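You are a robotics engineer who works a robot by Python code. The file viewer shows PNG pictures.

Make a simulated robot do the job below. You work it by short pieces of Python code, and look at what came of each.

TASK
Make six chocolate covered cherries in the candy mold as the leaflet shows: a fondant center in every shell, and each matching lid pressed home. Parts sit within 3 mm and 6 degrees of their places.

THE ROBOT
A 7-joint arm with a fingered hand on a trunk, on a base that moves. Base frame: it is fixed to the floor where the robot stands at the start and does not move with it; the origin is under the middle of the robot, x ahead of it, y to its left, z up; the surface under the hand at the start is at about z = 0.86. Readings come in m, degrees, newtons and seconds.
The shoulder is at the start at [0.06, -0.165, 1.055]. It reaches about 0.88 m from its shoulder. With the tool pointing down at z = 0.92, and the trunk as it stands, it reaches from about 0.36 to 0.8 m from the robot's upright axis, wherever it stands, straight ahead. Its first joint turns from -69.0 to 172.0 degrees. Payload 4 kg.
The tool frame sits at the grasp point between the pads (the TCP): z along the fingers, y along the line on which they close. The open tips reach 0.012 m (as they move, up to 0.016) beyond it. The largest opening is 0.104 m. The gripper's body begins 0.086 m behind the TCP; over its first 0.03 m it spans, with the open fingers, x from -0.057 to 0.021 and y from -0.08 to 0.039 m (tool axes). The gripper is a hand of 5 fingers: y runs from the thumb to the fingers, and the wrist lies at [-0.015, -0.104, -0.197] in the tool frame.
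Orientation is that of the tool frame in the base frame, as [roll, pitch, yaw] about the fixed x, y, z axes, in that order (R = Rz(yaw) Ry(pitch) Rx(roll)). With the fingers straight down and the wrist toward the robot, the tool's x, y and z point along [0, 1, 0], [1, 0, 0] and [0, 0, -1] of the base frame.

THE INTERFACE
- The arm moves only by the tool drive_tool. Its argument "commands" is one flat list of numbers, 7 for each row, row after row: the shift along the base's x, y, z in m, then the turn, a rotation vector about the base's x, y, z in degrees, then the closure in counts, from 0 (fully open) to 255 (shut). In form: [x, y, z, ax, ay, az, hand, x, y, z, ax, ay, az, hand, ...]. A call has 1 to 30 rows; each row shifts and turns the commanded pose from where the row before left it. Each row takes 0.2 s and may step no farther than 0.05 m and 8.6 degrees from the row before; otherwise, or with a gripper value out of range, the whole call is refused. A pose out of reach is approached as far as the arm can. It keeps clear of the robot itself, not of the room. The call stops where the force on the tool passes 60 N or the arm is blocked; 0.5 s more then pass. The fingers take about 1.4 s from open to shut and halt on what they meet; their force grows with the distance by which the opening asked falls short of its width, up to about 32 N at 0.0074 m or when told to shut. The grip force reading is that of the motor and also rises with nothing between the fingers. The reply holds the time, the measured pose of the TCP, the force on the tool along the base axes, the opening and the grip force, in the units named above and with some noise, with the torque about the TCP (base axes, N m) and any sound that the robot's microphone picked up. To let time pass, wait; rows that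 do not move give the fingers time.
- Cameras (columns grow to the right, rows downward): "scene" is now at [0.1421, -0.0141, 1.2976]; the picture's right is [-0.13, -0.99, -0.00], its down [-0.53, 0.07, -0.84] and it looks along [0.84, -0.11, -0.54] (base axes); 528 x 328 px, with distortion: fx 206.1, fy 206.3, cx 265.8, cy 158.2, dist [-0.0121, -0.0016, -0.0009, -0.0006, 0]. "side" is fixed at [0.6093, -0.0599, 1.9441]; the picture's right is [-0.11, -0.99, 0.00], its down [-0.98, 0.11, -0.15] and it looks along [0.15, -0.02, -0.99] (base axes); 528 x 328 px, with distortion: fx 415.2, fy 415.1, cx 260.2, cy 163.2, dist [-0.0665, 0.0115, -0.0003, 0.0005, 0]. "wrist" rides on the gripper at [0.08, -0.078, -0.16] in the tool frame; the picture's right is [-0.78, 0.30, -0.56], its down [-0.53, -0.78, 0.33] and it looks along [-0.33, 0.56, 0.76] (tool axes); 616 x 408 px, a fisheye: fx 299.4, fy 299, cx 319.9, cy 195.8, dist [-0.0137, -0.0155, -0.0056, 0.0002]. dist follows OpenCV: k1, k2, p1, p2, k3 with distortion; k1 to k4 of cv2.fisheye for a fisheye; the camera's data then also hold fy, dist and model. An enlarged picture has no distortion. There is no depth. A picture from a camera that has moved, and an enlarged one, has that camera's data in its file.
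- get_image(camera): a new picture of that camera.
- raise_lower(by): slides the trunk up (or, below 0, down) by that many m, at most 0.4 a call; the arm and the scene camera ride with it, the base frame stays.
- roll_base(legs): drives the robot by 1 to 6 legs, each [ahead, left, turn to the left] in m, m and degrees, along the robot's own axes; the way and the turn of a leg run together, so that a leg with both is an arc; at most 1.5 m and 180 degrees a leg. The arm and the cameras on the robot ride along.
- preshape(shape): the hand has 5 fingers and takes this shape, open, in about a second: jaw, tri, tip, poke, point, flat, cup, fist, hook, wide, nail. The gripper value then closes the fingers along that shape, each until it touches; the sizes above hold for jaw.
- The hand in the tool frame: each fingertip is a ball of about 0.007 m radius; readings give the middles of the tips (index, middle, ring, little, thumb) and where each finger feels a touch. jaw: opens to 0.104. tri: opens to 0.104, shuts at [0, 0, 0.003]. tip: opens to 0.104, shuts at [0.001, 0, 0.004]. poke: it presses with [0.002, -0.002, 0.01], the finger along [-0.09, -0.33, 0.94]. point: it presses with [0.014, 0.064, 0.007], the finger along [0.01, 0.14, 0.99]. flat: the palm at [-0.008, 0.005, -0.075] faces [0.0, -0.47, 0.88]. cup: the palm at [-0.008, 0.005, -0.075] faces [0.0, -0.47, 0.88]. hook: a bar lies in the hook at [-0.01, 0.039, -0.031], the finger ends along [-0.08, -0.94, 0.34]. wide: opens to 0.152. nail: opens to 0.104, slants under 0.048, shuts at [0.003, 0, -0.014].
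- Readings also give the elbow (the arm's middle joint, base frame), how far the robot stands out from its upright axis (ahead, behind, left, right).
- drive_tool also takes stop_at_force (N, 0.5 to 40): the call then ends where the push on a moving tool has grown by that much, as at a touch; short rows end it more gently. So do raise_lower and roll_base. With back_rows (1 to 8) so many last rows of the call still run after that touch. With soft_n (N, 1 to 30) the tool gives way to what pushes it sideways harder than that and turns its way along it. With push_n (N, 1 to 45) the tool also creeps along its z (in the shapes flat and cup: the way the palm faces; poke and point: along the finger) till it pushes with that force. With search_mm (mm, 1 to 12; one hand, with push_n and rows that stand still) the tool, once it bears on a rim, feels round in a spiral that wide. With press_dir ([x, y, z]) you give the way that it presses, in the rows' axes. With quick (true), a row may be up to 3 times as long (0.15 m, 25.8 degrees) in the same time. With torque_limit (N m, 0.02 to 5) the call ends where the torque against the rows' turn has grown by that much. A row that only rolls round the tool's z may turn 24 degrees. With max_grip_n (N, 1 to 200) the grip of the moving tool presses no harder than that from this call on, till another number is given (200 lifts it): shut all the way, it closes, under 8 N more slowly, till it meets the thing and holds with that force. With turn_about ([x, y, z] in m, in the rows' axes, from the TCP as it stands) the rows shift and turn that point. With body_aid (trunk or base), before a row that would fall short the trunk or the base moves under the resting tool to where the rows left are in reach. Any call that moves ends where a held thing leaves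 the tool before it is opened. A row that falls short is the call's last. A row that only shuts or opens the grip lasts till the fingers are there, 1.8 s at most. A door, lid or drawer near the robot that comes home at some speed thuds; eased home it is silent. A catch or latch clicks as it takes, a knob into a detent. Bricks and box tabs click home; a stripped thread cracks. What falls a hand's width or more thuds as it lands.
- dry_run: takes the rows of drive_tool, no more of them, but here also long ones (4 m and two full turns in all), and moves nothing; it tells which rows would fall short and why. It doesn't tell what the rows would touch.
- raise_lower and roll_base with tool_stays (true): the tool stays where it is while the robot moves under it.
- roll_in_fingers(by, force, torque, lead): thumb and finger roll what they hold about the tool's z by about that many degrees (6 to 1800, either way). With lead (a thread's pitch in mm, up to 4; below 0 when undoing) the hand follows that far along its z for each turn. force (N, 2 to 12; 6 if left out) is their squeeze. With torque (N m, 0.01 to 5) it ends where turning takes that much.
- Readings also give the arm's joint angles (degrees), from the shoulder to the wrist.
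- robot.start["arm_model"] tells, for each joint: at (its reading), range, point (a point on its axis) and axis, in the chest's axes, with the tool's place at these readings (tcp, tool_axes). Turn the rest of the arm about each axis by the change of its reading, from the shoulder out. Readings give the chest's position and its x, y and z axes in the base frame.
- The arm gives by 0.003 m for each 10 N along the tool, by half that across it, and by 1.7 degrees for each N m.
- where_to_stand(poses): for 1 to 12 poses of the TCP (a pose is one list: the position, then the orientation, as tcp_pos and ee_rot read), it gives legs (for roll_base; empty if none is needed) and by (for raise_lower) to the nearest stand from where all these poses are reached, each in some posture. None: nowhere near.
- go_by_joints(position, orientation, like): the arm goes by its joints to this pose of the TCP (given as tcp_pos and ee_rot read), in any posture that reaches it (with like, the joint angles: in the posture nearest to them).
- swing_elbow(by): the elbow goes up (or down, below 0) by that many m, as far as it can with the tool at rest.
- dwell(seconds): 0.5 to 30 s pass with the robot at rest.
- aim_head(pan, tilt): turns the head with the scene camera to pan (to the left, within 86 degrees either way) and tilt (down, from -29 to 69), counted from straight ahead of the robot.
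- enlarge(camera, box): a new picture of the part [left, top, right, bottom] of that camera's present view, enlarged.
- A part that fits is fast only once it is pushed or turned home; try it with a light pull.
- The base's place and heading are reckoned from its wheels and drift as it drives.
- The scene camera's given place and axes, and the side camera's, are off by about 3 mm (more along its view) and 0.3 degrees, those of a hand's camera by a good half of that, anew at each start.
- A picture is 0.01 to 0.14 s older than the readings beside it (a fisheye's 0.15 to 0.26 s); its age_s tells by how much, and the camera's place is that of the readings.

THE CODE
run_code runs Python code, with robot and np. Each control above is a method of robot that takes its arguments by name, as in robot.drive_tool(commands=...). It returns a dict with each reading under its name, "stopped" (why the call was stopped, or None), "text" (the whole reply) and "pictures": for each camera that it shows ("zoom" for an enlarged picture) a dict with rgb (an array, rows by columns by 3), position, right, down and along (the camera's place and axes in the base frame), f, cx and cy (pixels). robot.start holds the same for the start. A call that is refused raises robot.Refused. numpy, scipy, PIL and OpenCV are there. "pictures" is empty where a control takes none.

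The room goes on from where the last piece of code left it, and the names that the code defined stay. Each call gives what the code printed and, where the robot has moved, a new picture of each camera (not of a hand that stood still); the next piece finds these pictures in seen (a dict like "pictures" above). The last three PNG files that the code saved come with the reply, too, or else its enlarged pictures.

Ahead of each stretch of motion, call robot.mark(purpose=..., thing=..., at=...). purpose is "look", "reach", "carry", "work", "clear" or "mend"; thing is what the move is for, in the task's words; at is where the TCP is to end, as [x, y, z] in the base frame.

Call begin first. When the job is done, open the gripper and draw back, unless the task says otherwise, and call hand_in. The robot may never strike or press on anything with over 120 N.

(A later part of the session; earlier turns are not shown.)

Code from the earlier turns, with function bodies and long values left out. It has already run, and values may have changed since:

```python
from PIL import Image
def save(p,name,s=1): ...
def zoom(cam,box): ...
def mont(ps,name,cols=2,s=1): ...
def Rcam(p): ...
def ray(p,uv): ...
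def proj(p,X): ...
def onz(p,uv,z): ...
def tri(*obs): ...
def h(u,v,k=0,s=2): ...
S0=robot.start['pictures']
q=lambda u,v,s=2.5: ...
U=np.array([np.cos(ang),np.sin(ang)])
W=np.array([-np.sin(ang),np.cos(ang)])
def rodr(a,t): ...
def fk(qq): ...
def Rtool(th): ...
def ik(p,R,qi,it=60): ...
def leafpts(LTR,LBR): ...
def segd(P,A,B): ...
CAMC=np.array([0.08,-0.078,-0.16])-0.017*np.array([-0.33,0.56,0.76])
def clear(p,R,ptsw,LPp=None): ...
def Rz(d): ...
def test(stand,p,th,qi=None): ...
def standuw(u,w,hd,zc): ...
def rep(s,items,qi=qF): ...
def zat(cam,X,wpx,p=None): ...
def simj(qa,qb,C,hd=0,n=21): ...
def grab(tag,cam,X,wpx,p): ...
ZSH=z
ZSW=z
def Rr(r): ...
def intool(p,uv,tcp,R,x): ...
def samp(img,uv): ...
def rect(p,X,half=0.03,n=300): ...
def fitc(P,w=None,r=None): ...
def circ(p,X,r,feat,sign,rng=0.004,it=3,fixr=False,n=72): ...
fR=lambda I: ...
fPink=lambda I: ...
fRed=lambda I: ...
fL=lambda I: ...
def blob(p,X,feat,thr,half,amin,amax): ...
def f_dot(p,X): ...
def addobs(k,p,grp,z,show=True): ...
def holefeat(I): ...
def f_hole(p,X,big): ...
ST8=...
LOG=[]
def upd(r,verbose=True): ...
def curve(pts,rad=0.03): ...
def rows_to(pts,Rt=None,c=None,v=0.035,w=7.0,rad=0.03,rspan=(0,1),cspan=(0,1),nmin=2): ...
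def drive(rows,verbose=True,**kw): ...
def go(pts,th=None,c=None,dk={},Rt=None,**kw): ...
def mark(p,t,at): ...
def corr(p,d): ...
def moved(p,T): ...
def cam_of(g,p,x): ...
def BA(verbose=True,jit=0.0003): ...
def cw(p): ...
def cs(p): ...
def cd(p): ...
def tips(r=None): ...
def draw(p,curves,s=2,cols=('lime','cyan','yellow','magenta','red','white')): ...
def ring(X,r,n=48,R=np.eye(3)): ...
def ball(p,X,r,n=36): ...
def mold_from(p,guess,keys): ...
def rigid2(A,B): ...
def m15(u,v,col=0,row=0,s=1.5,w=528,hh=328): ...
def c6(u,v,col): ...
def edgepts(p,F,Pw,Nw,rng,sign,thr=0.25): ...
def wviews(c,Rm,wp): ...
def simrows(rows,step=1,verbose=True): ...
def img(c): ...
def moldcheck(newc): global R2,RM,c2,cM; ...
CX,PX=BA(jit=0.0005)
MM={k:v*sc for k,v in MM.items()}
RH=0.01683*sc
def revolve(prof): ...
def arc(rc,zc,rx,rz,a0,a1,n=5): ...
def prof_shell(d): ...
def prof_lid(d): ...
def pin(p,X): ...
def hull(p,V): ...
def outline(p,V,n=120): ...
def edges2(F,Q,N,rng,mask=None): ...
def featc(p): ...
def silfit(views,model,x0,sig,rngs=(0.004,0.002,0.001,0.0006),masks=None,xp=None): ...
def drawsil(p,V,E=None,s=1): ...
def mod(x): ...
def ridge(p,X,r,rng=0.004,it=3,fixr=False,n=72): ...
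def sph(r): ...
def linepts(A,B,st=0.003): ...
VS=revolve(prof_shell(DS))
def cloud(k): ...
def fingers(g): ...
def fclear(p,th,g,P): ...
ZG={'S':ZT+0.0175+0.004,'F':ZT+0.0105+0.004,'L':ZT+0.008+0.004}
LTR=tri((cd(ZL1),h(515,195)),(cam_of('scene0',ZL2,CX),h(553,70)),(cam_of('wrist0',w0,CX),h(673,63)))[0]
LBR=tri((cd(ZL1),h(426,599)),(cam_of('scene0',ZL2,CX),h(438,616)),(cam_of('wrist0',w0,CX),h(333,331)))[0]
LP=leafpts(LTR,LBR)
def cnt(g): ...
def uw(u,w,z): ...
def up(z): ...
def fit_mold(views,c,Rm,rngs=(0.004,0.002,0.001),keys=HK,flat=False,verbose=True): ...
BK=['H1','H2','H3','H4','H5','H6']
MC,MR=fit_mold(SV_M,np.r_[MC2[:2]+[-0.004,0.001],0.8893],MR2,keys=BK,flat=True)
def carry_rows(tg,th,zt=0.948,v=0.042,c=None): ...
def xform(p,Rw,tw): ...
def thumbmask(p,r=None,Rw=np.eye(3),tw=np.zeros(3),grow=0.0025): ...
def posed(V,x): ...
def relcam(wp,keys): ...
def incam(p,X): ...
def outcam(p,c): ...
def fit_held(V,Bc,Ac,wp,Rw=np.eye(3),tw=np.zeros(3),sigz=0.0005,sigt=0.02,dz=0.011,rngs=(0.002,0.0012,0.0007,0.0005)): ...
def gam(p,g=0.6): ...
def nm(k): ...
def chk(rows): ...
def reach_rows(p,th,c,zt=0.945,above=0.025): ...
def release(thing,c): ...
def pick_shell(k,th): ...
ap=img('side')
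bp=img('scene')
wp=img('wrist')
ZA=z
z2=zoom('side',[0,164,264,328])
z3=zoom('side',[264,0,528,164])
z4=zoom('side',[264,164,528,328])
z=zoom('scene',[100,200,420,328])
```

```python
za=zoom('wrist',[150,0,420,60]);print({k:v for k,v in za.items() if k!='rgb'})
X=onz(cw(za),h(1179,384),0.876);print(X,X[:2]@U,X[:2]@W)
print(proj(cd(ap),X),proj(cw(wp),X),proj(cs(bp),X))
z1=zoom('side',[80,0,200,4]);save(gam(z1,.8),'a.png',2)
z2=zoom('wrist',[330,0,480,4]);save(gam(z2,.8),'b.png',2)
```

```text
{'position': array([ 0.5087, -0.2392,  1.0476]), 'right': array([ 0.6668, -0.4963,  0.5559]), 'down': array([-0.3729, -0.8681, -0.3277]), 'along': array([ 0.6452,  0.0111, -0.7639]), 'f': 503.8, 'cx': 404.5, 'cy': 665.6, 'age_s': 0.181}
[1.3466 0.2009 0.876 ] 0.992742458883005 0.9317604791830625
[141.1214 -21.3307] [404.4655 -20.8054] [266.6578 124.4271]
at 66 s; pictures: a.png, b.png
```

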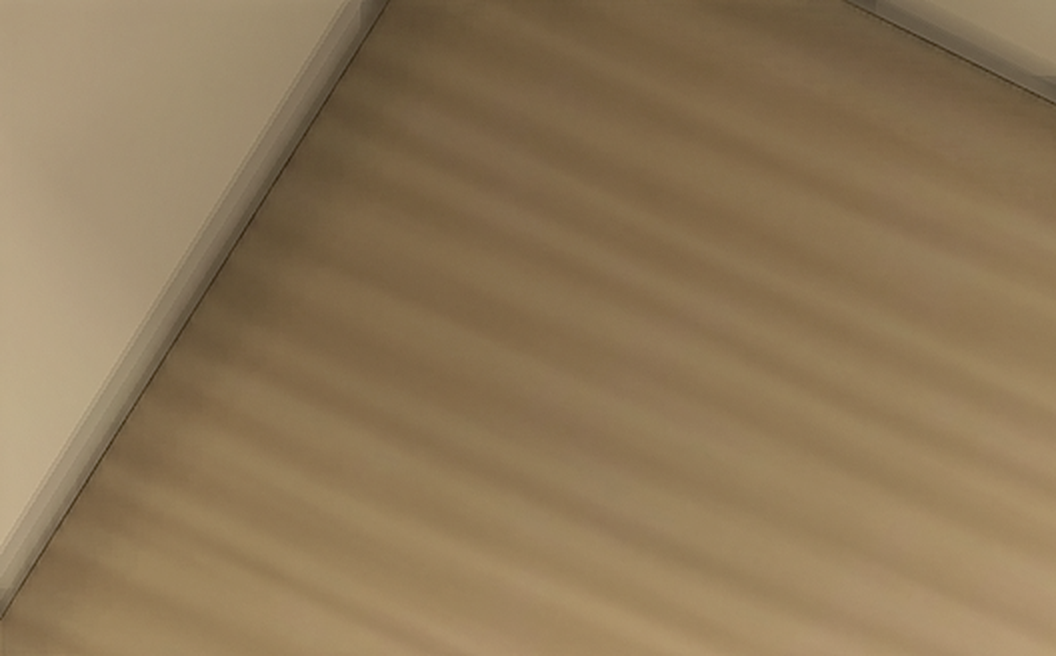

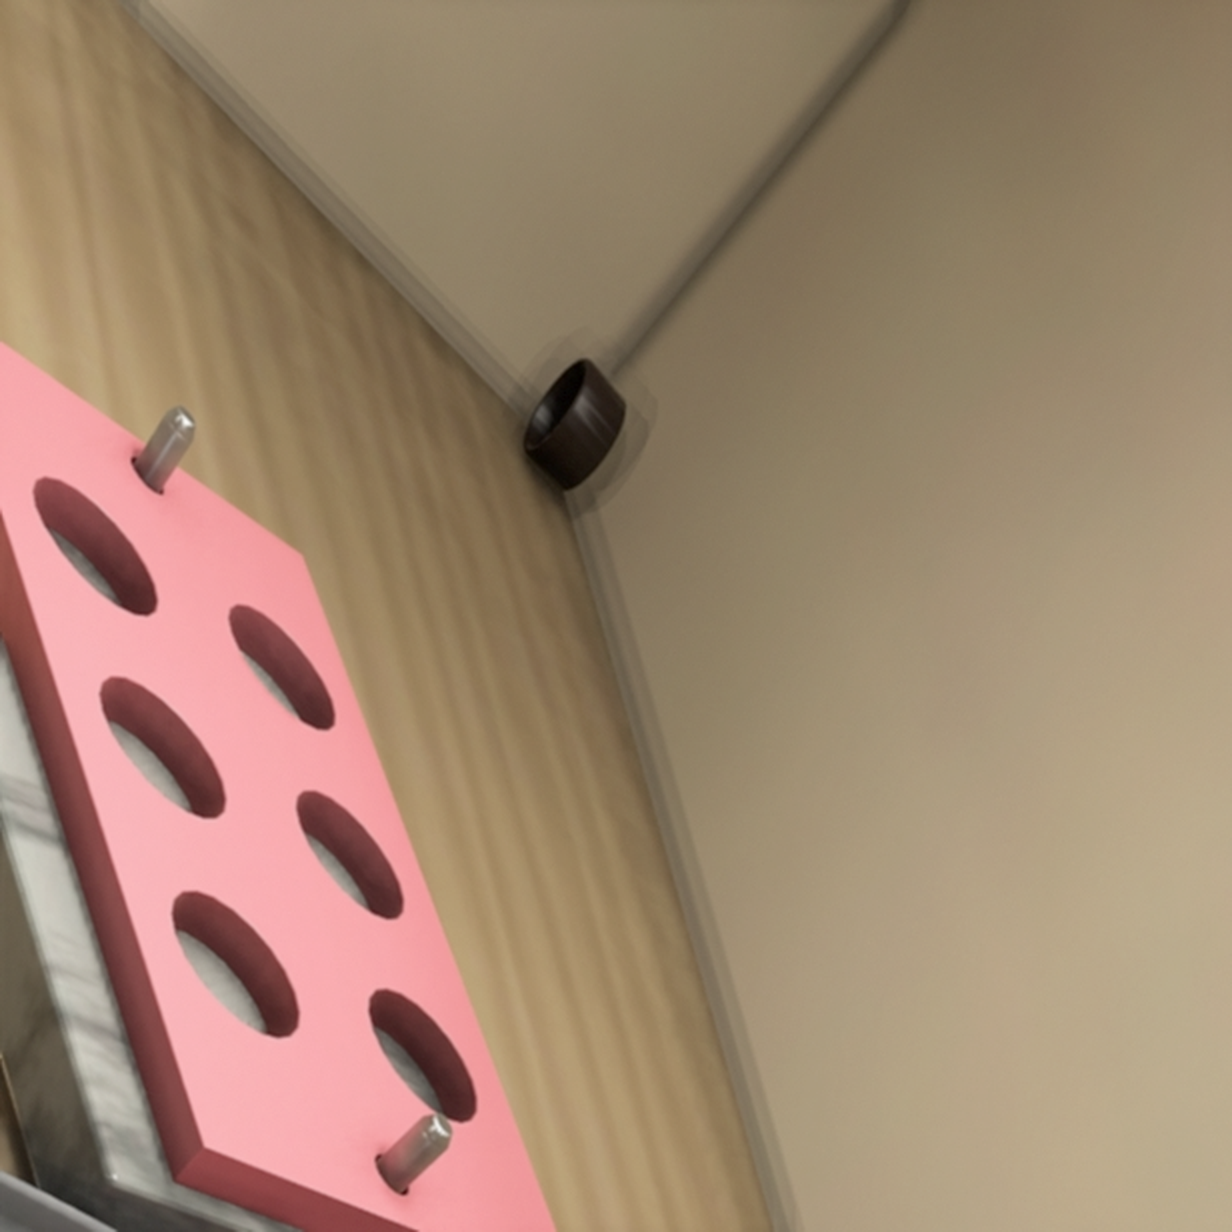

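```python
zw=z2
z1=zoom('side',[90,0,220,2]);print({k:v for k,v in z1.items() if k!='rgb'});save(gam(z1,.7),'a.png',2)
Xs=X;print(proj(cd(z1),Xs))
def UW(X): return np.array([X[:2]@U,X[:2]@W,X[2]])
za1=zoom('side',[80,0,200,4])
for uv in((388,0),(0,618),(845,0),(1056,104)): print('table edge',UW(onz(cd(za1),h(*uv),0.8615)))
for uv in((120,0),(520,420),(570,510),(772,1230)): print('table edge w',UW(onz(cw(zw),h(*uv),0.8615)))
Image.fromarray(gam(zw,.6)['rgb'][150:280,230:350]).resize((960,1040),Image.LANCZOS).save('b.png')
```

```text
{'position': array([ 0.6093, -0.0599,  1.9441]), 'right': array([-0.1101, -0.9939,  0.    ]), 'down': array([-0.982 ,  0.1087, -0.1547]), 'along': array([ 0.1538, -0.017 , -0.988 ]), 'f': 1644.2, 'cx': 688.9, 'cy': 691.2, 'age_s': 0.039}
[208.2809 -53.2502]
table edge [0.94   0.9632 0.8615]
table edge [0.6974 0.9614 0.8615]
table edge [1.0112 0.8305 0.8615]
table edge [1.0119 0.751  0.8615]
table edge w [0.7808 0.9546 0.8615]
table edge w [0.9821 0.9483 0.8615]
table edge w [1.0034 0.912  0.8615]
table edge w [1.0051 0.5356 0.8615]
at 66 s; pictures: a.png, b.png
```

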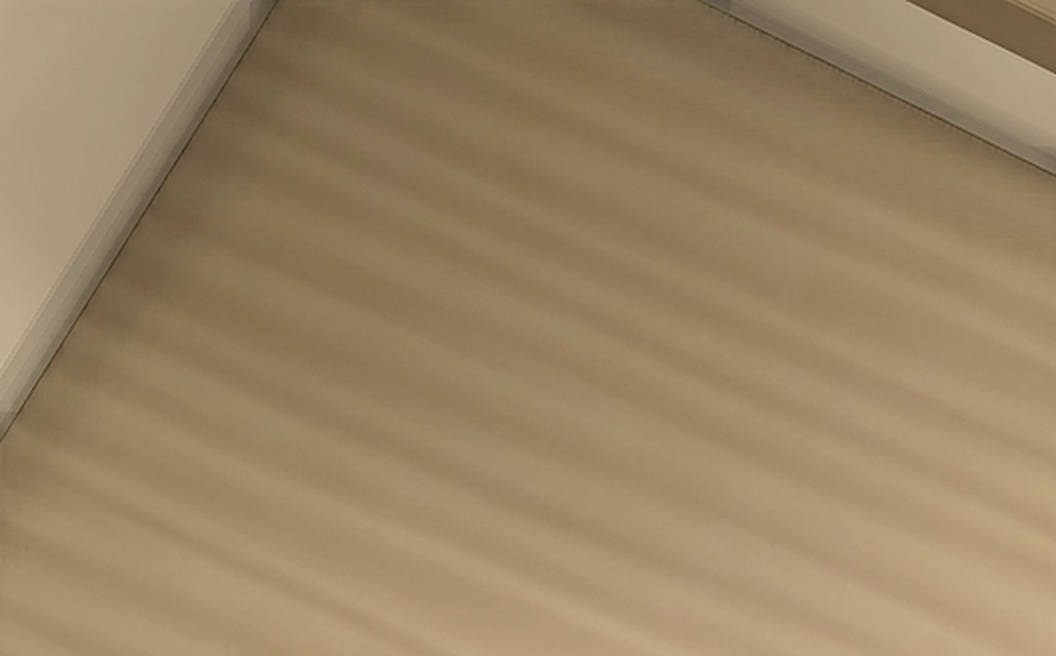

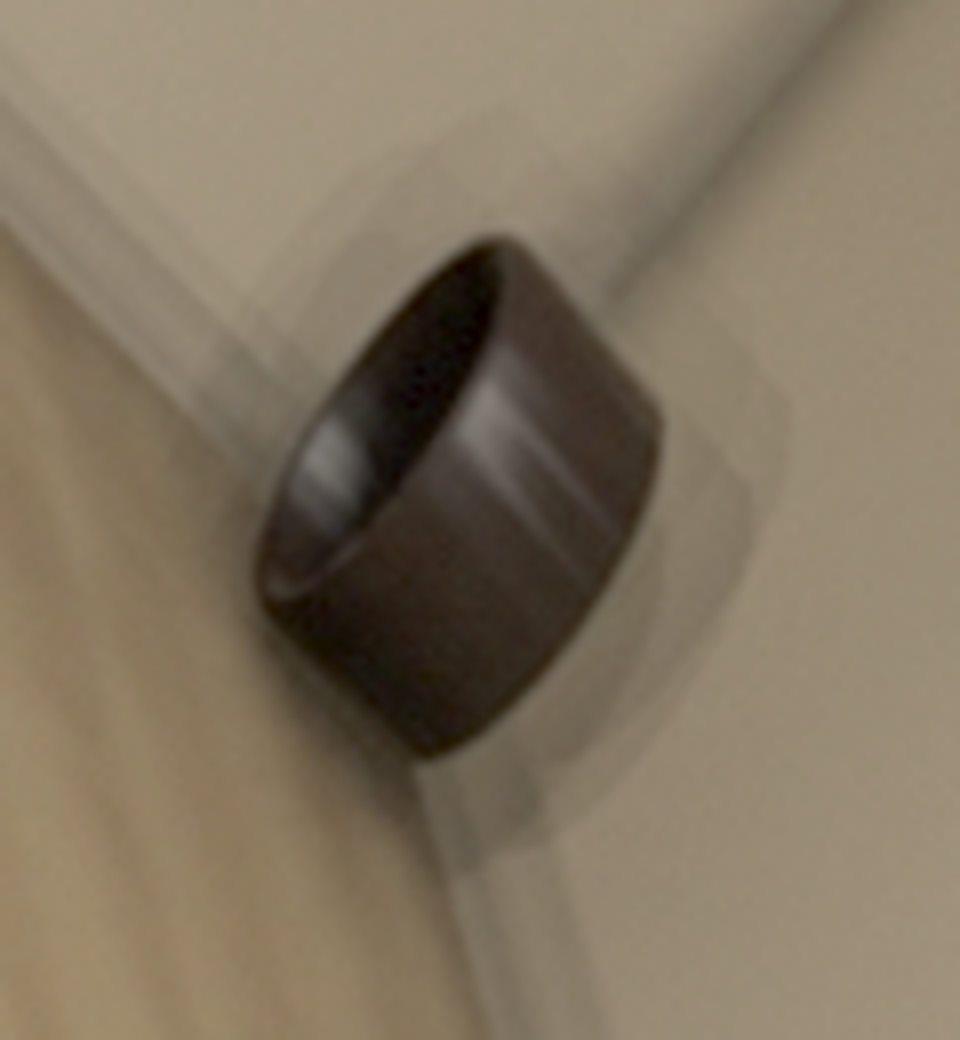

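```python
class Halt(Exception): pass
def drive(rows,verbose=True,allow=(),**kw):
    rows=np.array(rows,float).reshape(-1,7)
    r=robot.drive_tool(commands=[float(x) for x in rows.ravel()],**kw);ST8['c']=rows[-1,6];upd(r,verbose)
    s=r['stopped']
    if s and not ('stop_at_force' in kw and 'as was asked' in s) and not any(a_ in s for a_ in allow): raise Halt(s)
    return r
def at(p,tol=0.005):
    d=np.linalg.norm(ST8['tcp']-np.array(p))
    if d>tol: raise Halt('not at target: %.4f'%d)
MC0=MC.copy();MR0=MR.copy();ZG['S']=0.8862
ZAc=cd(ZA);hl=onz(ZAc,m15(409,146,s=2.6),0.8893);hr=onz(ZAc,m15(524,245,s=2.6),0.8893);cg=(hl+hr)/2
d=onz(ZAc,m15(542,179,s=2.6),0.8893)-hl;Rg=Rz(np.degrees(np.arctan2(d[1],d[0])))
sv=[cd(zat('side',cg+Rg@np.array([d,0,0]),80,ap)) for d in(-0.055,0.055)]
MC,MR=fit_mold(sv,cg,Rg,keys=BK,flat=True);print('moved',MC-MC0,np.linalg.norm(MC-MC0),UW(MC),UW(MC0))
print('right pin',MC+MR@MM['h1'],'was',MC0+MR0@MM['h1'])
z=zoom('scene',[215,0,315,110]);save(gam(z,.6),'a.png',2);ZW1=z
z=zoom('wrist',[330,0,616,60]);save(gam(z,.7),'b.png',2);ZW2=z
z=zoom('scene',[150,0,420,10]);save(gam(z,.6),'c.png',2);ZW3=z
```

```text
mold [ 0.8993 -0.0319  0.8893] [   0.        0.     -111.0239] inl 242 304
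moved [-0.0524 -0.036   0.    ] 0.06358958437046748 [0.7575 0.4857 0.8893] [0.7802 0.5451 0.8893]
right pin [ 0.8645 -0.1225  0.8893] was [ 0.9256 -0.0894  0.8893]
at 66 s; pictures: a.png, b.png, c.png
```

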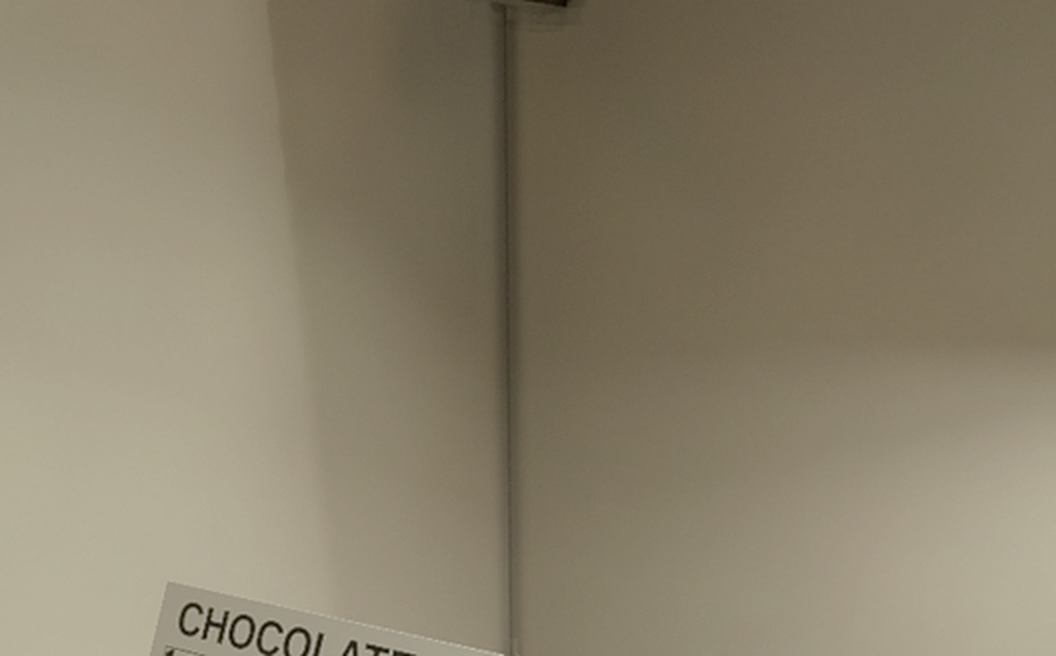

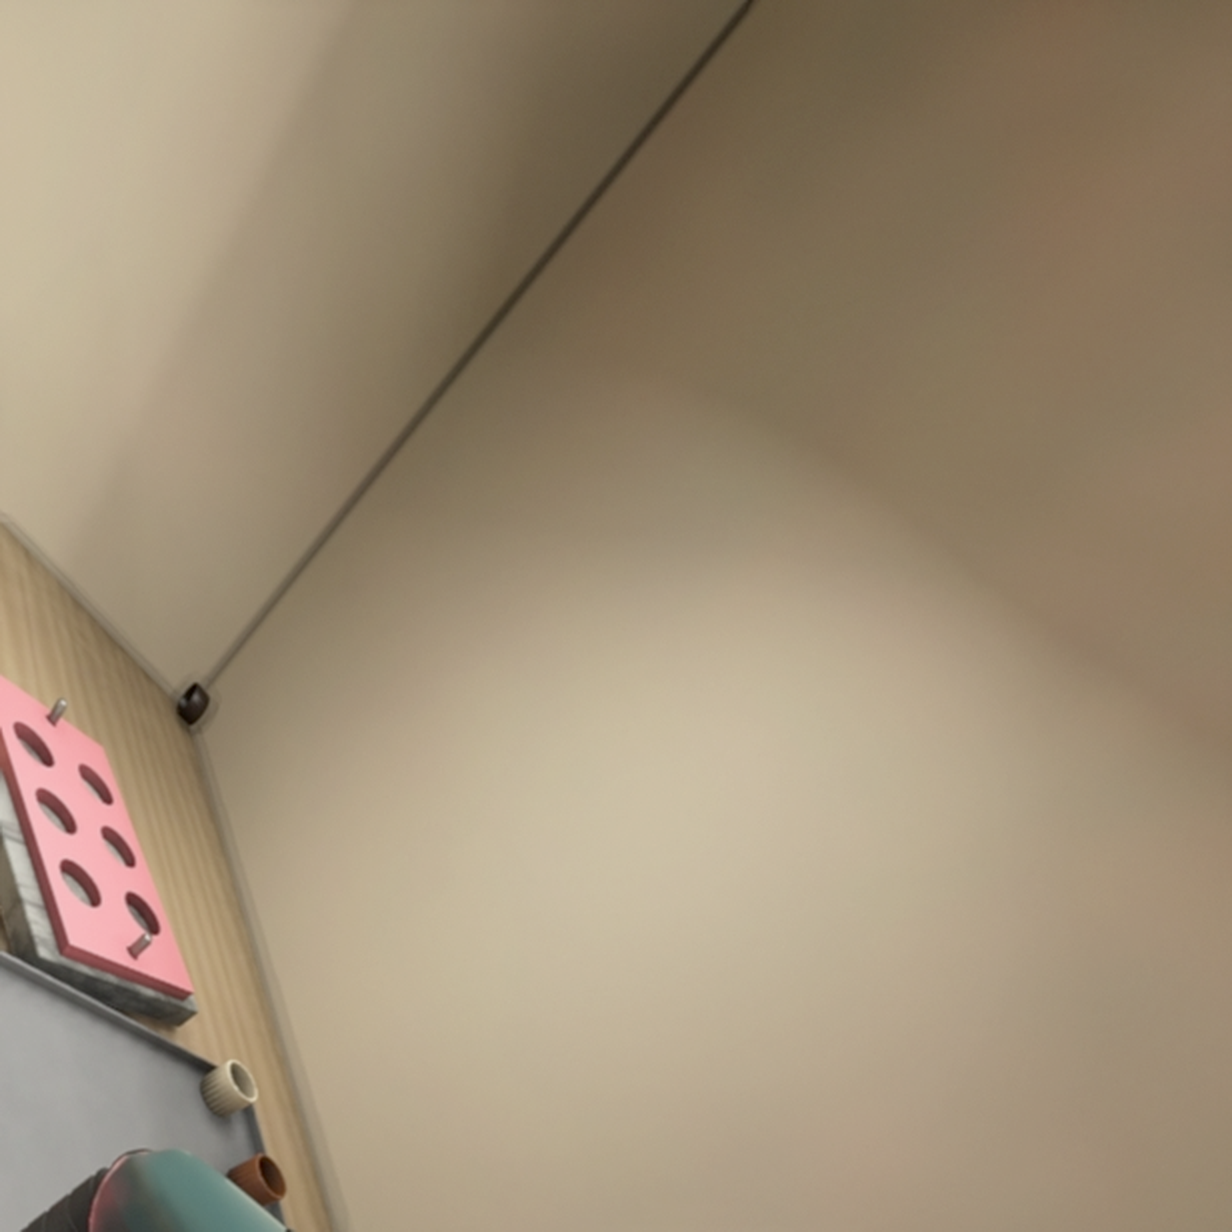

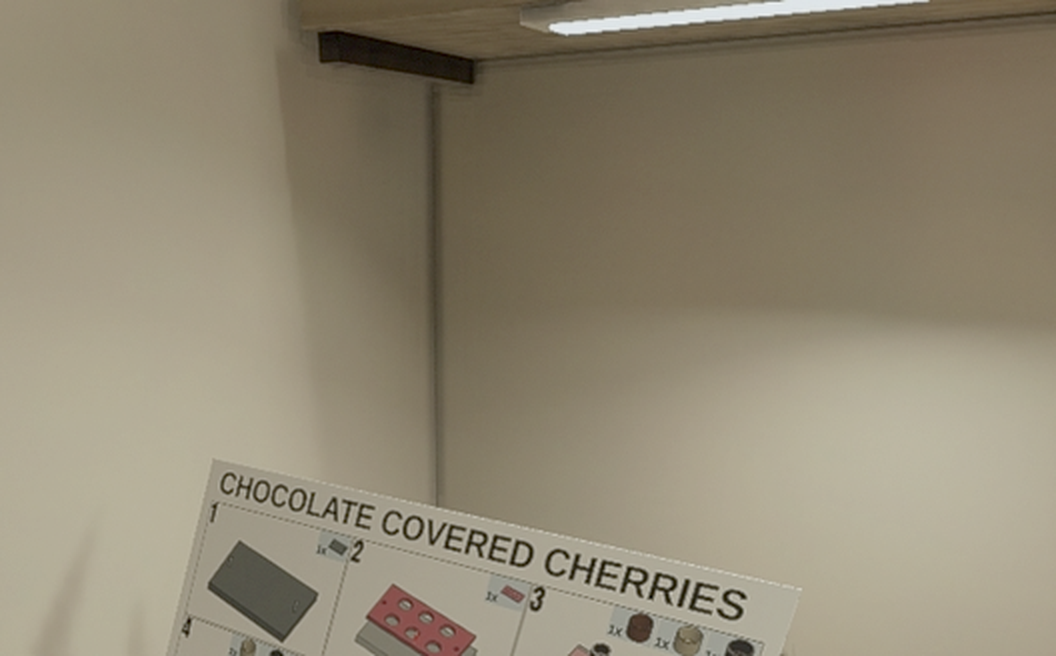

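```python
def vline(obs):
    A=[];b_=[]
    for p,uv in obs:
        o_,d=ray(p,uv);n=np.array([-d[1],d[0]]);n/=np.linalg.norm(n);A.append(n);b_.append(n@o_[:2])
    x=np.linalg.lstsq(np.array(A),np.array(b_),rcond=None)[0];return x,(np.array(A)@x-b_)*1e3
zsh=cam_of('scene0',ZSH,CX)
x,e=vline([(cs(ZW1),h(508,40)),(cs(ZW1),h(513,600)),(cw(ZW2),h(748,5)),(cw(ZW2),h(300,573)),(zsh,h(300,180)),(zsh,h(378,640))]);print('corner',UW(np.r_[x,0]),e)
zsw=cam_of('wrist1',ZSW,CX)
for n,obs in dict(bracket_front=[(zsh,h(70,138)),(cs(ZW3),h(321,62)),(zsw,m15(474,406))],bracket_back=[(zsh,h(346,164)),(cs(ZW3),h(473,83))],shelf_corner=[(zsh,h(36,96)),(cs(ZW3),h(304,29)),(zsw,m15(487,377))],light=[(zsh,h(328,104)),(cs(ZW3),h(553,29)),(zsw,m15(536,416))]).items():
    X,e=tri(*obs);print(n,UW(X),e)
X,e=tri((cs(ZW3),h(213,459)),(cd(S0['side']),q(77,199)),(cam_of('scene0',S0['scene'],CX),q(321,208)));print('leaf TL',UW(X),e,UW(LTR))
# shell pose
zwc=cw(zw)
def lying(x):
    a_=np.array([np.cos(x[3]),np.sin(x[3]),0]);Rm=np.c_[np.cross([0,0,1.],a_),[0,0,1.],a_];return (VS-[0,0,0.0115])@Rm.T+x[:3]
x,inf=silfit([zwc],lambda x:[lying(x)],[*onz(zwc,h(576,423),0.8774),np.radians(171-34.7)],[.02,.02,.001,.3],rngs=(0.004,0.003,0.002));print(UW(x[:3]),np.degrees(x[3])+34.7,inf['n'],inf['inl'])
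Image.fromarray(drawsil(gam(zwc),lying(x),None,4)[600:1120,920:1400]).save('a.png');XS=x
```

```text
corner [1.0138 0.9703 0.    ] [-0.0194  0.0459 -1.3269  1.3574  0.48   -0.5362]
bracket_front [0.8066 0.9412 1.3795] [0.1, 0.2, 0.1]
bracket_back [1.0198 0.9287 1.38  ] [0.1, 0.1]
shelf_corner [0.7883 0.9397 1.398 ] [0.9, 0.6, 0.4]
light [0.816 0.738 1.387] [2.0, 1.4, 0.8]
leaf TL [0.5772 0.8767 1.1226] [1.3, 1.5, 1.6] [0.5811 0.4562 1.1242]
[1.0033 0.9511 0.8711] 171.60951004944172 120 69
at 66 s; pictures: a.png
```

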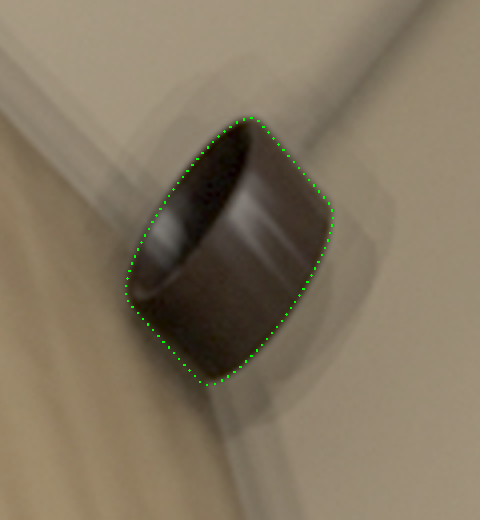

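```python
HP={k:MC+MR@MM[k] for k in BK};th=10
tg=np.r_[HP['H3'][:2],0.897]+Rtool(th)@np.array([0,0.0395,0])
rows=rows_to([up(0.945),uw(0.775,0.33,0.945),[*tg[:2],0.94],tg+[0,0,0.008]],Rtool(th),103,v=0.042,rad=0.04,rspan=(0.12,0.85),cspan=(0.2,0.7));chk(rows)
mark('mend','marble slab',tg)
drive(rows);print(ST8['r']['fingertips'],tg)
wp=img('wrist');T=tips();z=cw(zat('wrist',T[4],200,wp))
Image.fromarray(draw(z,[ring(HP['H3'],RH),ring(np.r_[T[4][:2],0.8893],0.008)],1.5)).save('a.png');print((T[4]-HP['H3'])*1e3)
```

```text
rows 14 {'up': 0.178, 'fore': 0.095, 'wr': 0.107, 'hand': 0.117, 'cam': 0.071, '-err': -0.0} [ 71.  46. -44.  69.  60. -77.   7.]
t 70.3 tcp [0.9655, -0.0368, 0.9033] rot [180.0, 0.1, 100.1] F [-0.3, 0.3, -0.4] gap 0.0611 gf 0.1 q [72.9, 48.5, -49.1, 70.1, 62.6, -74.7, 8.7] el [0.5731, -0.1483, 0.9936] STOP: None
   > joints allow a turn about the tool's z of: [110.0, -50.0]
[[0.0091, 0.038, 0.0052], [-0.0081, 0.0379, 0.0037], [-0.0253, -0.0074, -0.0547], [-0.0368, -0.0078, -0.0619], [0.0, -0.0384, 0.0027]] [ 0.9652 -0.0354  0.897 ]
[ 1.3579 -1.2302 11.3   ]
at 70 s; pictures: scene, wrist, side, a.png
```

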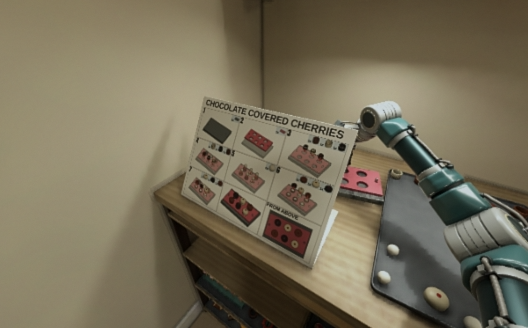

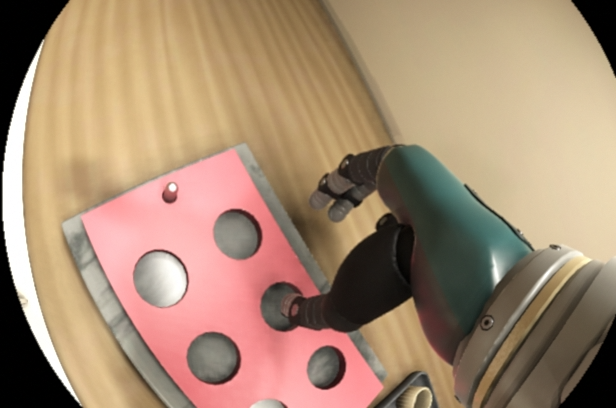

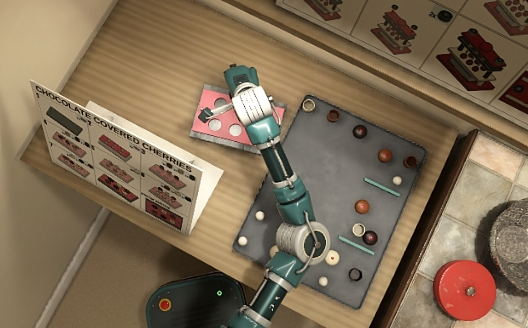

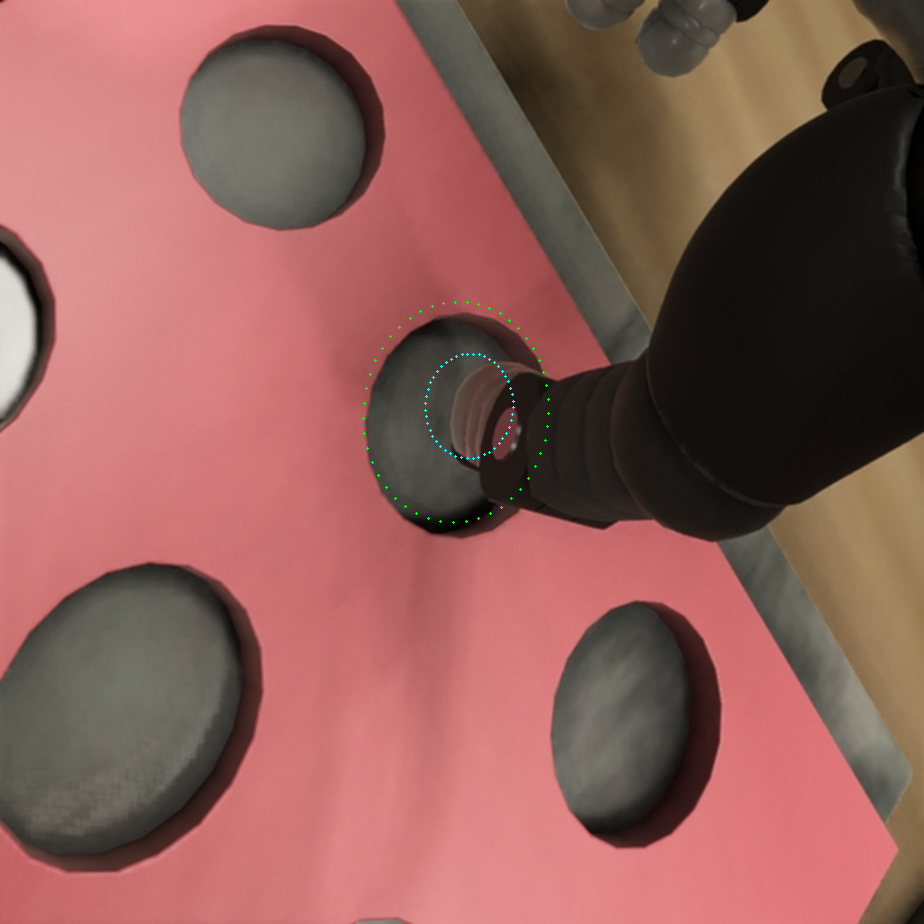

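```python
r=drive([[0,0,-0.003,0,0,0,103]]*6,stop_at_force=2.5)
assert 0.888<ST8['tcp'][2]<0.897
d=np.array([np.cos(np.radians(23)),np.sin(np.radians(23))])
mark('mend','marble slab',ST8['tcp']+np.r_[d*0.06,0])
r=drive([[*(d*0.005),-0.0008,0,0,0,103]]+[[*(d*0.005),0,0,0,0,103]]*11,stop_at_force=30);print(r['fingertips'])
```

```text
t 72.0 tcp [0.9663, -0.0369, 0.8923] rot [180.0, 0.0, 100.2] F [-0.4, 0.2, 0.2] gap 0.0608 gf 0.0 q [71.5, 48.6, -49.0, 70.4, 62.4, -73.5, 8.8] el [0.5677, -0.1492, 0.9897] STOP: stopped in row 6: the force on the tool changed by as much as was asked; the commanded pose now lies on the row's line, as far along as the tool got
   > touch: [-, -, -, -, [0.0039, -0.0446, 0.0109]]
   > joints allow a turn about the tool's z of: [110.0, -60.0]
   > stopped in row 6: the force on the tool changed by as much as was asked; the commanded pose now lies on the row's line, as far along as the tool got
t 74.9 tcp [1.0167, -0.015, 0.8902] rot [-179.3, 0.1, 99.8] F [-14.7, -5.8, 1.1] gap 0.0604 gf 0.1 q [77.6, 37.0, -50.5, 51.6, 59.5, -71.4, 2.4] el [0.6127, -0.0893, 1.0005] STOP: None
   > touch: [-, -, -, -, [0.0001, -0.0391, 0.0027]]
   > joints allow a turn about the tool's z of: [80.0, -30.0]
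[[0.0091, 0.038, 0.0052], [-0.0081, 0.0379, 0.0037], [-0.0253, -0.0074, -0.0547], [-0.0368, -0.0078, -0.0619], [-0.0011, -0.0418, 0.0016]]
at 75 s; pictures: scene, wrist, side
```

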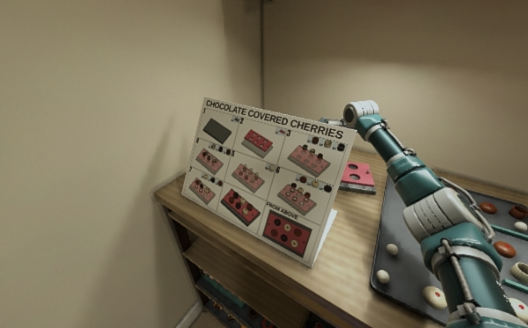

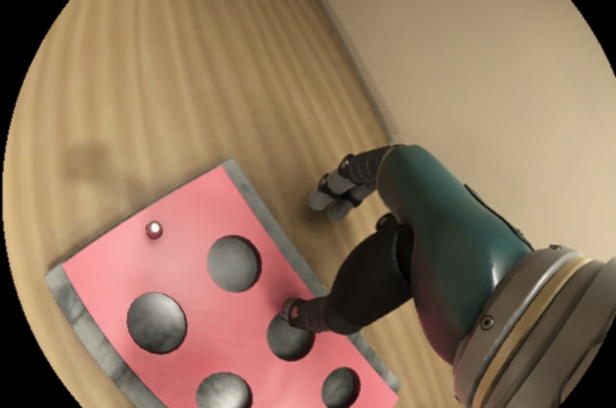

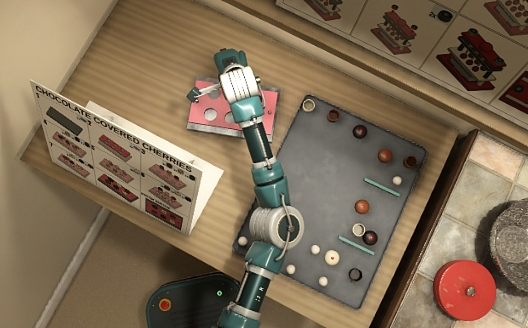

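```python
wp=img('wrist');pc=cw(wp)
h5=onz(pc,(235,264),0.8893);h6=onz(pc,(157,323),0.8893);h1=onz(pc,(340,387),0.8893);d=h1-h5;Rg=Rz(np.degrees(np.arctan2(d[1],d[0])));cg=(h6+h1)/2
vs=[cw(zat('wrist',cg+Rg@MM[k],100,wp)) for k in('H5','H6','H3')]
MC,MR=fit_mold(vs,cg,Rg,keys=BK,flat=True);print('from start',(MC-MC0)*1e3,UW(MC),UW(MC0))
```

```text
mold [ 0.9397 -0.0196  0.8893] [   0.        0.     -105.0112] inl 107 133
from start [-12.0614 -23.6144   0.    ] [0.7837 0.5189 0.8893] [0.7802 0.5451 0.8893]
at 76 s; pictures: 362_zoom.png, 363_zoom.png, 364_zoom.png
```

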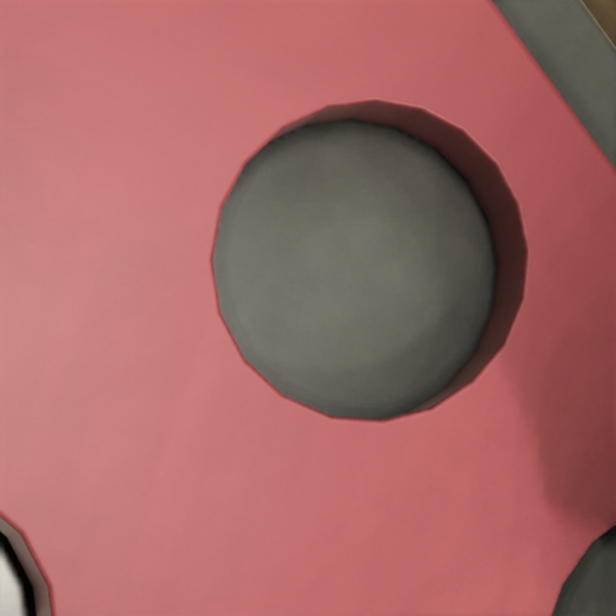

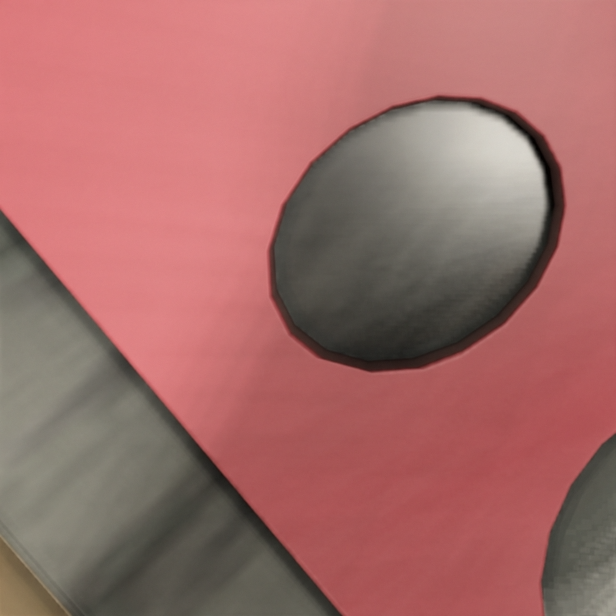

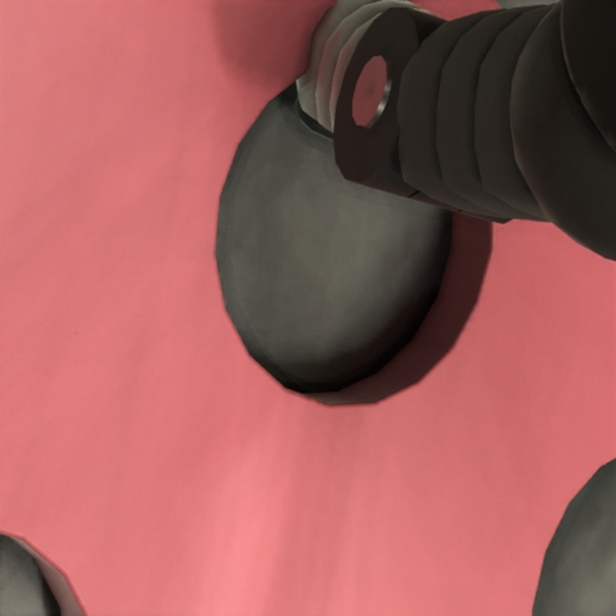

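```python
TB=Rz(-34.7)   # table axes (u,w,z) -> base
def pose_t(tht,lean,leanaz=180):
    """tool down with heading tht (table), then leaned so that the wrist goes toward azimuth leanaz"""
    a_=np.radians(leanaz);axis=np.array([-np.sin(a_),np.cos(a_),0])
    return TB@rodr(axis,np.radians(lean))@Rtool(tht)
HANDPTS=np.array([[x,y,z] for x in(-0.058,0.023) for y,z in((-0.08,-0.1),(0.04,-0.1),(0.045,-0.05),(-0.05,-0.03),(0.03,-0.015))])
def clear2(p,R,pw):
    c=clear(p,R,pw);cam=p+R@CAMC
    pts=[(cam,0.03),(pw[5],0.06),(pw[3],0.065)]+[(pw[3]+(pw[5]-pw[3])*t,0.05) for t in(.25,.5,.75)]+[(pw[1]+(pw[3]-pw[1])*t,0.06) for t in(.5,.75)]+[(p+R@v,0) for v in HANDPTS]
    Q=np.array([UW(a_) for a_,_ in pts]);rr=np.array([r_ for _,r_ in pts])
    c['wallL']=(0.968-Q[:,1]-rr).min();c['wallB']=(1.012-Q[:,0]-rr).min();c['table']=(Q[:,2]-rr-0.8615).min()
    c['shelf']=(np.hypot(np.maximum(0.788-Q[:,0],0),np.maximum(1.38-Q[:,2],0))-rr).min()
    c['tips']=np.linalg.norm(LP[:,None]-(p+np.array([[0,0.065,0.005],[0,-0.06,0.005],[0,0,0.005],[0,-0.07,-0.06]])@R.T)[None],axis=2).min()-0.012
    return c
LP=np.array([LBR+(LTR-LBR)*s+np.r_[W,0]*t for s in np.linspace(0,1,16) for t in np.linspace(0,0.425,30)])
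def test2(stand,p,R,qi):
    x,y,hd,zc=stand;C=np.array([x,y,zc]);Rc=Rz(hd);qq,e,pts=ik(Rc.T@(p-C),Rc.T@R,qi);pw=pts@Rc.T+C
    return qq,e,pw,clear2(p,R,pw)
TIPP=np.array([0.014,0.064,0.0])
qU=np.array([60,110,-90,50,120,-40,-40.])
for st in((0.13,0.66,55.3,1.30),(0.13,0.66,55.3,1.38),(0.13,0.66,40,1.34)):
    s=standuw(*st);print('STAND',st)
    for nm_,R,tip,X in [('poke',pose_t(60,45,195),TIPP,uw(0.992,0.95,0.876)),('poke',pose_t(30,45,195),TIPP,uw(0.992,0.95,0.876)),('poke',pose_t(80,40,190),TIPP,uw(0.992,0.95,0.876)),('drag',pose_t(60,45,195),TIPP,uw(0.90,0.84,0.876)),('pick',pose_t(90,30),np.zeros(3),uw(0.90,0.84,0.88)),('pickup',pose_t(30,0),np.zeros(3),uw(0.88,0.82,0.885)),('over',pose_t(30,20),np.zeros(3),uw(0.58,0.7,1.17))]:
        qq,e,pw,c=test2(s,X-R@tip,R,qU);print(nm_,round(e,3),qq.round(0),'el',UW(pw[3]).round(2),'wr',UW(pw[5]).round(2),{k:round(float(v),3) for k,v in c.items() if v<0.06})
z=zoom('scene',[0,100,200,328]);save(gam(z,.6),'a.png',2);ZD=z
```

```text
STAND (0.13, 0.66, 55.3, 1.3)
poke 0.033 [ 170.  138. -117.   35.  115.  -27. -129.] el [0.53 0.68 1.06] wr [0.83 0.74 0.94] {'up': -0.048, 'fore': -0.046, 'wallL': 0.038, 'wallB': -0.008, 'table': -0.026}
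poke 0.0 [-14.  65. -33.  44. 132.  43. -25.] el [0.6  0.7  1.15] wr [0.77 0.82 0.91] {'up': -0.032, 'fore': -0.024, 'wallL': 0.021, 'wallB': 0.02, 'table': -0.044}
poke 0.022 [ 170.  127. -123.   27.   96.  -37. -121.] el [0.57 0.69 1.11] wr [0.87 0.75 1.01] {'up': -0.054, 'fore': -0.044, 'wallL': 0.04, 'wallB': -0.023, 'table': 0.007}
drag 0.0 [ 128.  144. -141.   68.   48.   19.  -13.] el [0.51 0.52 1.13] wr [0.73 0.65 0.95] {'up': 0.007, 'fore': -0.043, 'table': -0.026}
pick 0.0 [ 133.  132. -129.   66.   92.  -35.  -80.] el [0.55 0.57 1.14] wr [0.81 0.74 1.06] {'up': -0.027, 'fore': -0.041, 'table': 0.02}
pickup 0.0 [ -2. 102. -82.  74. 111.  13.  42.] el [0.63 0.72 1.35] wr [0.8  0.75 1.08] {'table': 0.038}
over 0.106 [ -41.  147. -119.  144.  115.   92.   28.] el [0.49 0.89 1.52] wr [0.51 0.62 1.35] {'wallL': 0.012, 'tips': 0.029}
STAND (0.13, 0.66, 55.3, 1.38)
poke 0.172 [ 170.  129.  -89.    2.  105.  -39. -162.] el [0.57 0.68 1.18] wr [0.81 0.65 0.98] {'up': 0.002, 'fore': -0.012, 'wallL': 0.038, 'wallB': -0.008, 'table': -0.026}
poke 0.031 [  0.  50. -21.  20.  96.  35. -14.] el [0.55 0.74 1.16] wr [0.76 0.82 0.94] {'up': -0.014, 'fore': -0.048, 'wallL': 0.021, 'wallB': 0.02, 'table': -0.044}
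poke 0.094 [ 170.  131. -116.   19.   95.  -38. -135.] el [0.56 0.69 1.17] wr [0.85 0.7  1.03] {'up': -0.007, 'fore': -0.015, 'wallL': 0.04, 'wallB': -0.023, 'table': 0.007}
drag 0.019 [ 148.  147. -137.   46.    3.   27.   12.] el [0.49 0.58 1.14] wr [0.74 0.66 0.96] {'up': 0.026, 'fore': -0.047, 'table': -0.026}
pick 0.0 [ 154.  139. -127.   51.   84.  -40.  -97.] el [0.53 0.62 1.15] wr [0.81 0.74 1.06] {'up': -0.0, 'fore': -0.037, 'table': 0.02}
pickup 0.0 [ -0.  89. -83.  62. 113.  12.  38.] el [0.63 0.72 1.36] wr [0.8  0.75 1.08] {'table': 0.038}
over 0.128 [  -8.  140. -116.  144.  131.   81.   -4.] el [0.53 0.74 1.63] wr [0.51 0.61 1.34] {'tips': 0.029}
STAND (0.13, 0.66, 40, 1.34)
poke 0.001 [ 27.  50. -63.   7.  60.  33.  10.] el [0.57 0.72 1.14] wr [0.83 0.76 0.95] {'up': -0.044, 'fore': -0.045, 'wallL': 0.038, 'wallB': -0.008, 'table': -0.026}
poke 0.0 [ 18.  45. -27.  23.  89.  31. -23.] el [0.55 0.7  1.11] wr [0.77 0.82 0.91] {'up': -0.041, 'fore': -0.041, 'wallL': 0.021, 'wallB': 0.02, 'table': -0.044}
poke 0.221 [ 170.  130. -147.   33.   95.  -32. -114.] el [0.56 0.58 1.13] wr [0.84 0.62 1.  ] {'up': -0.033, 'fore': -0.044, 'wallL': 0.04, 'wallB': -0.023, 'table': 0.007}
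drag 0.0 [ -5.  75. -64.  62. 113.  52. -29.] el [0.61 0.59 1.24] wr [0.73 0.65 0.95] {'up': 0.057, 'fore': 0.024, 'table': -0.026}
pick 0.001 [ 169.  134. -147.   61.   71.  -42.  -82.] el [0.54 0.58 1.11] wr [0.81 0.74 1.06] {'up': -0.027, 'fore': -0.047, 'table': 0.02}
pickup 0.0 [ 13.  87. -63.  70.  54. -13.  69.] el [0.63 0.6  1.31] wr [0.8  0.75 1.08] {'table': 0.038}
over 0.133 [ -3. 147. -90. 144. 144.  62. -14.] el [0.5  0.63 1.61] wr [0.53 0.61 1.3 ] {'tips': 0.029}
at 76 s; pictures: a.png
```

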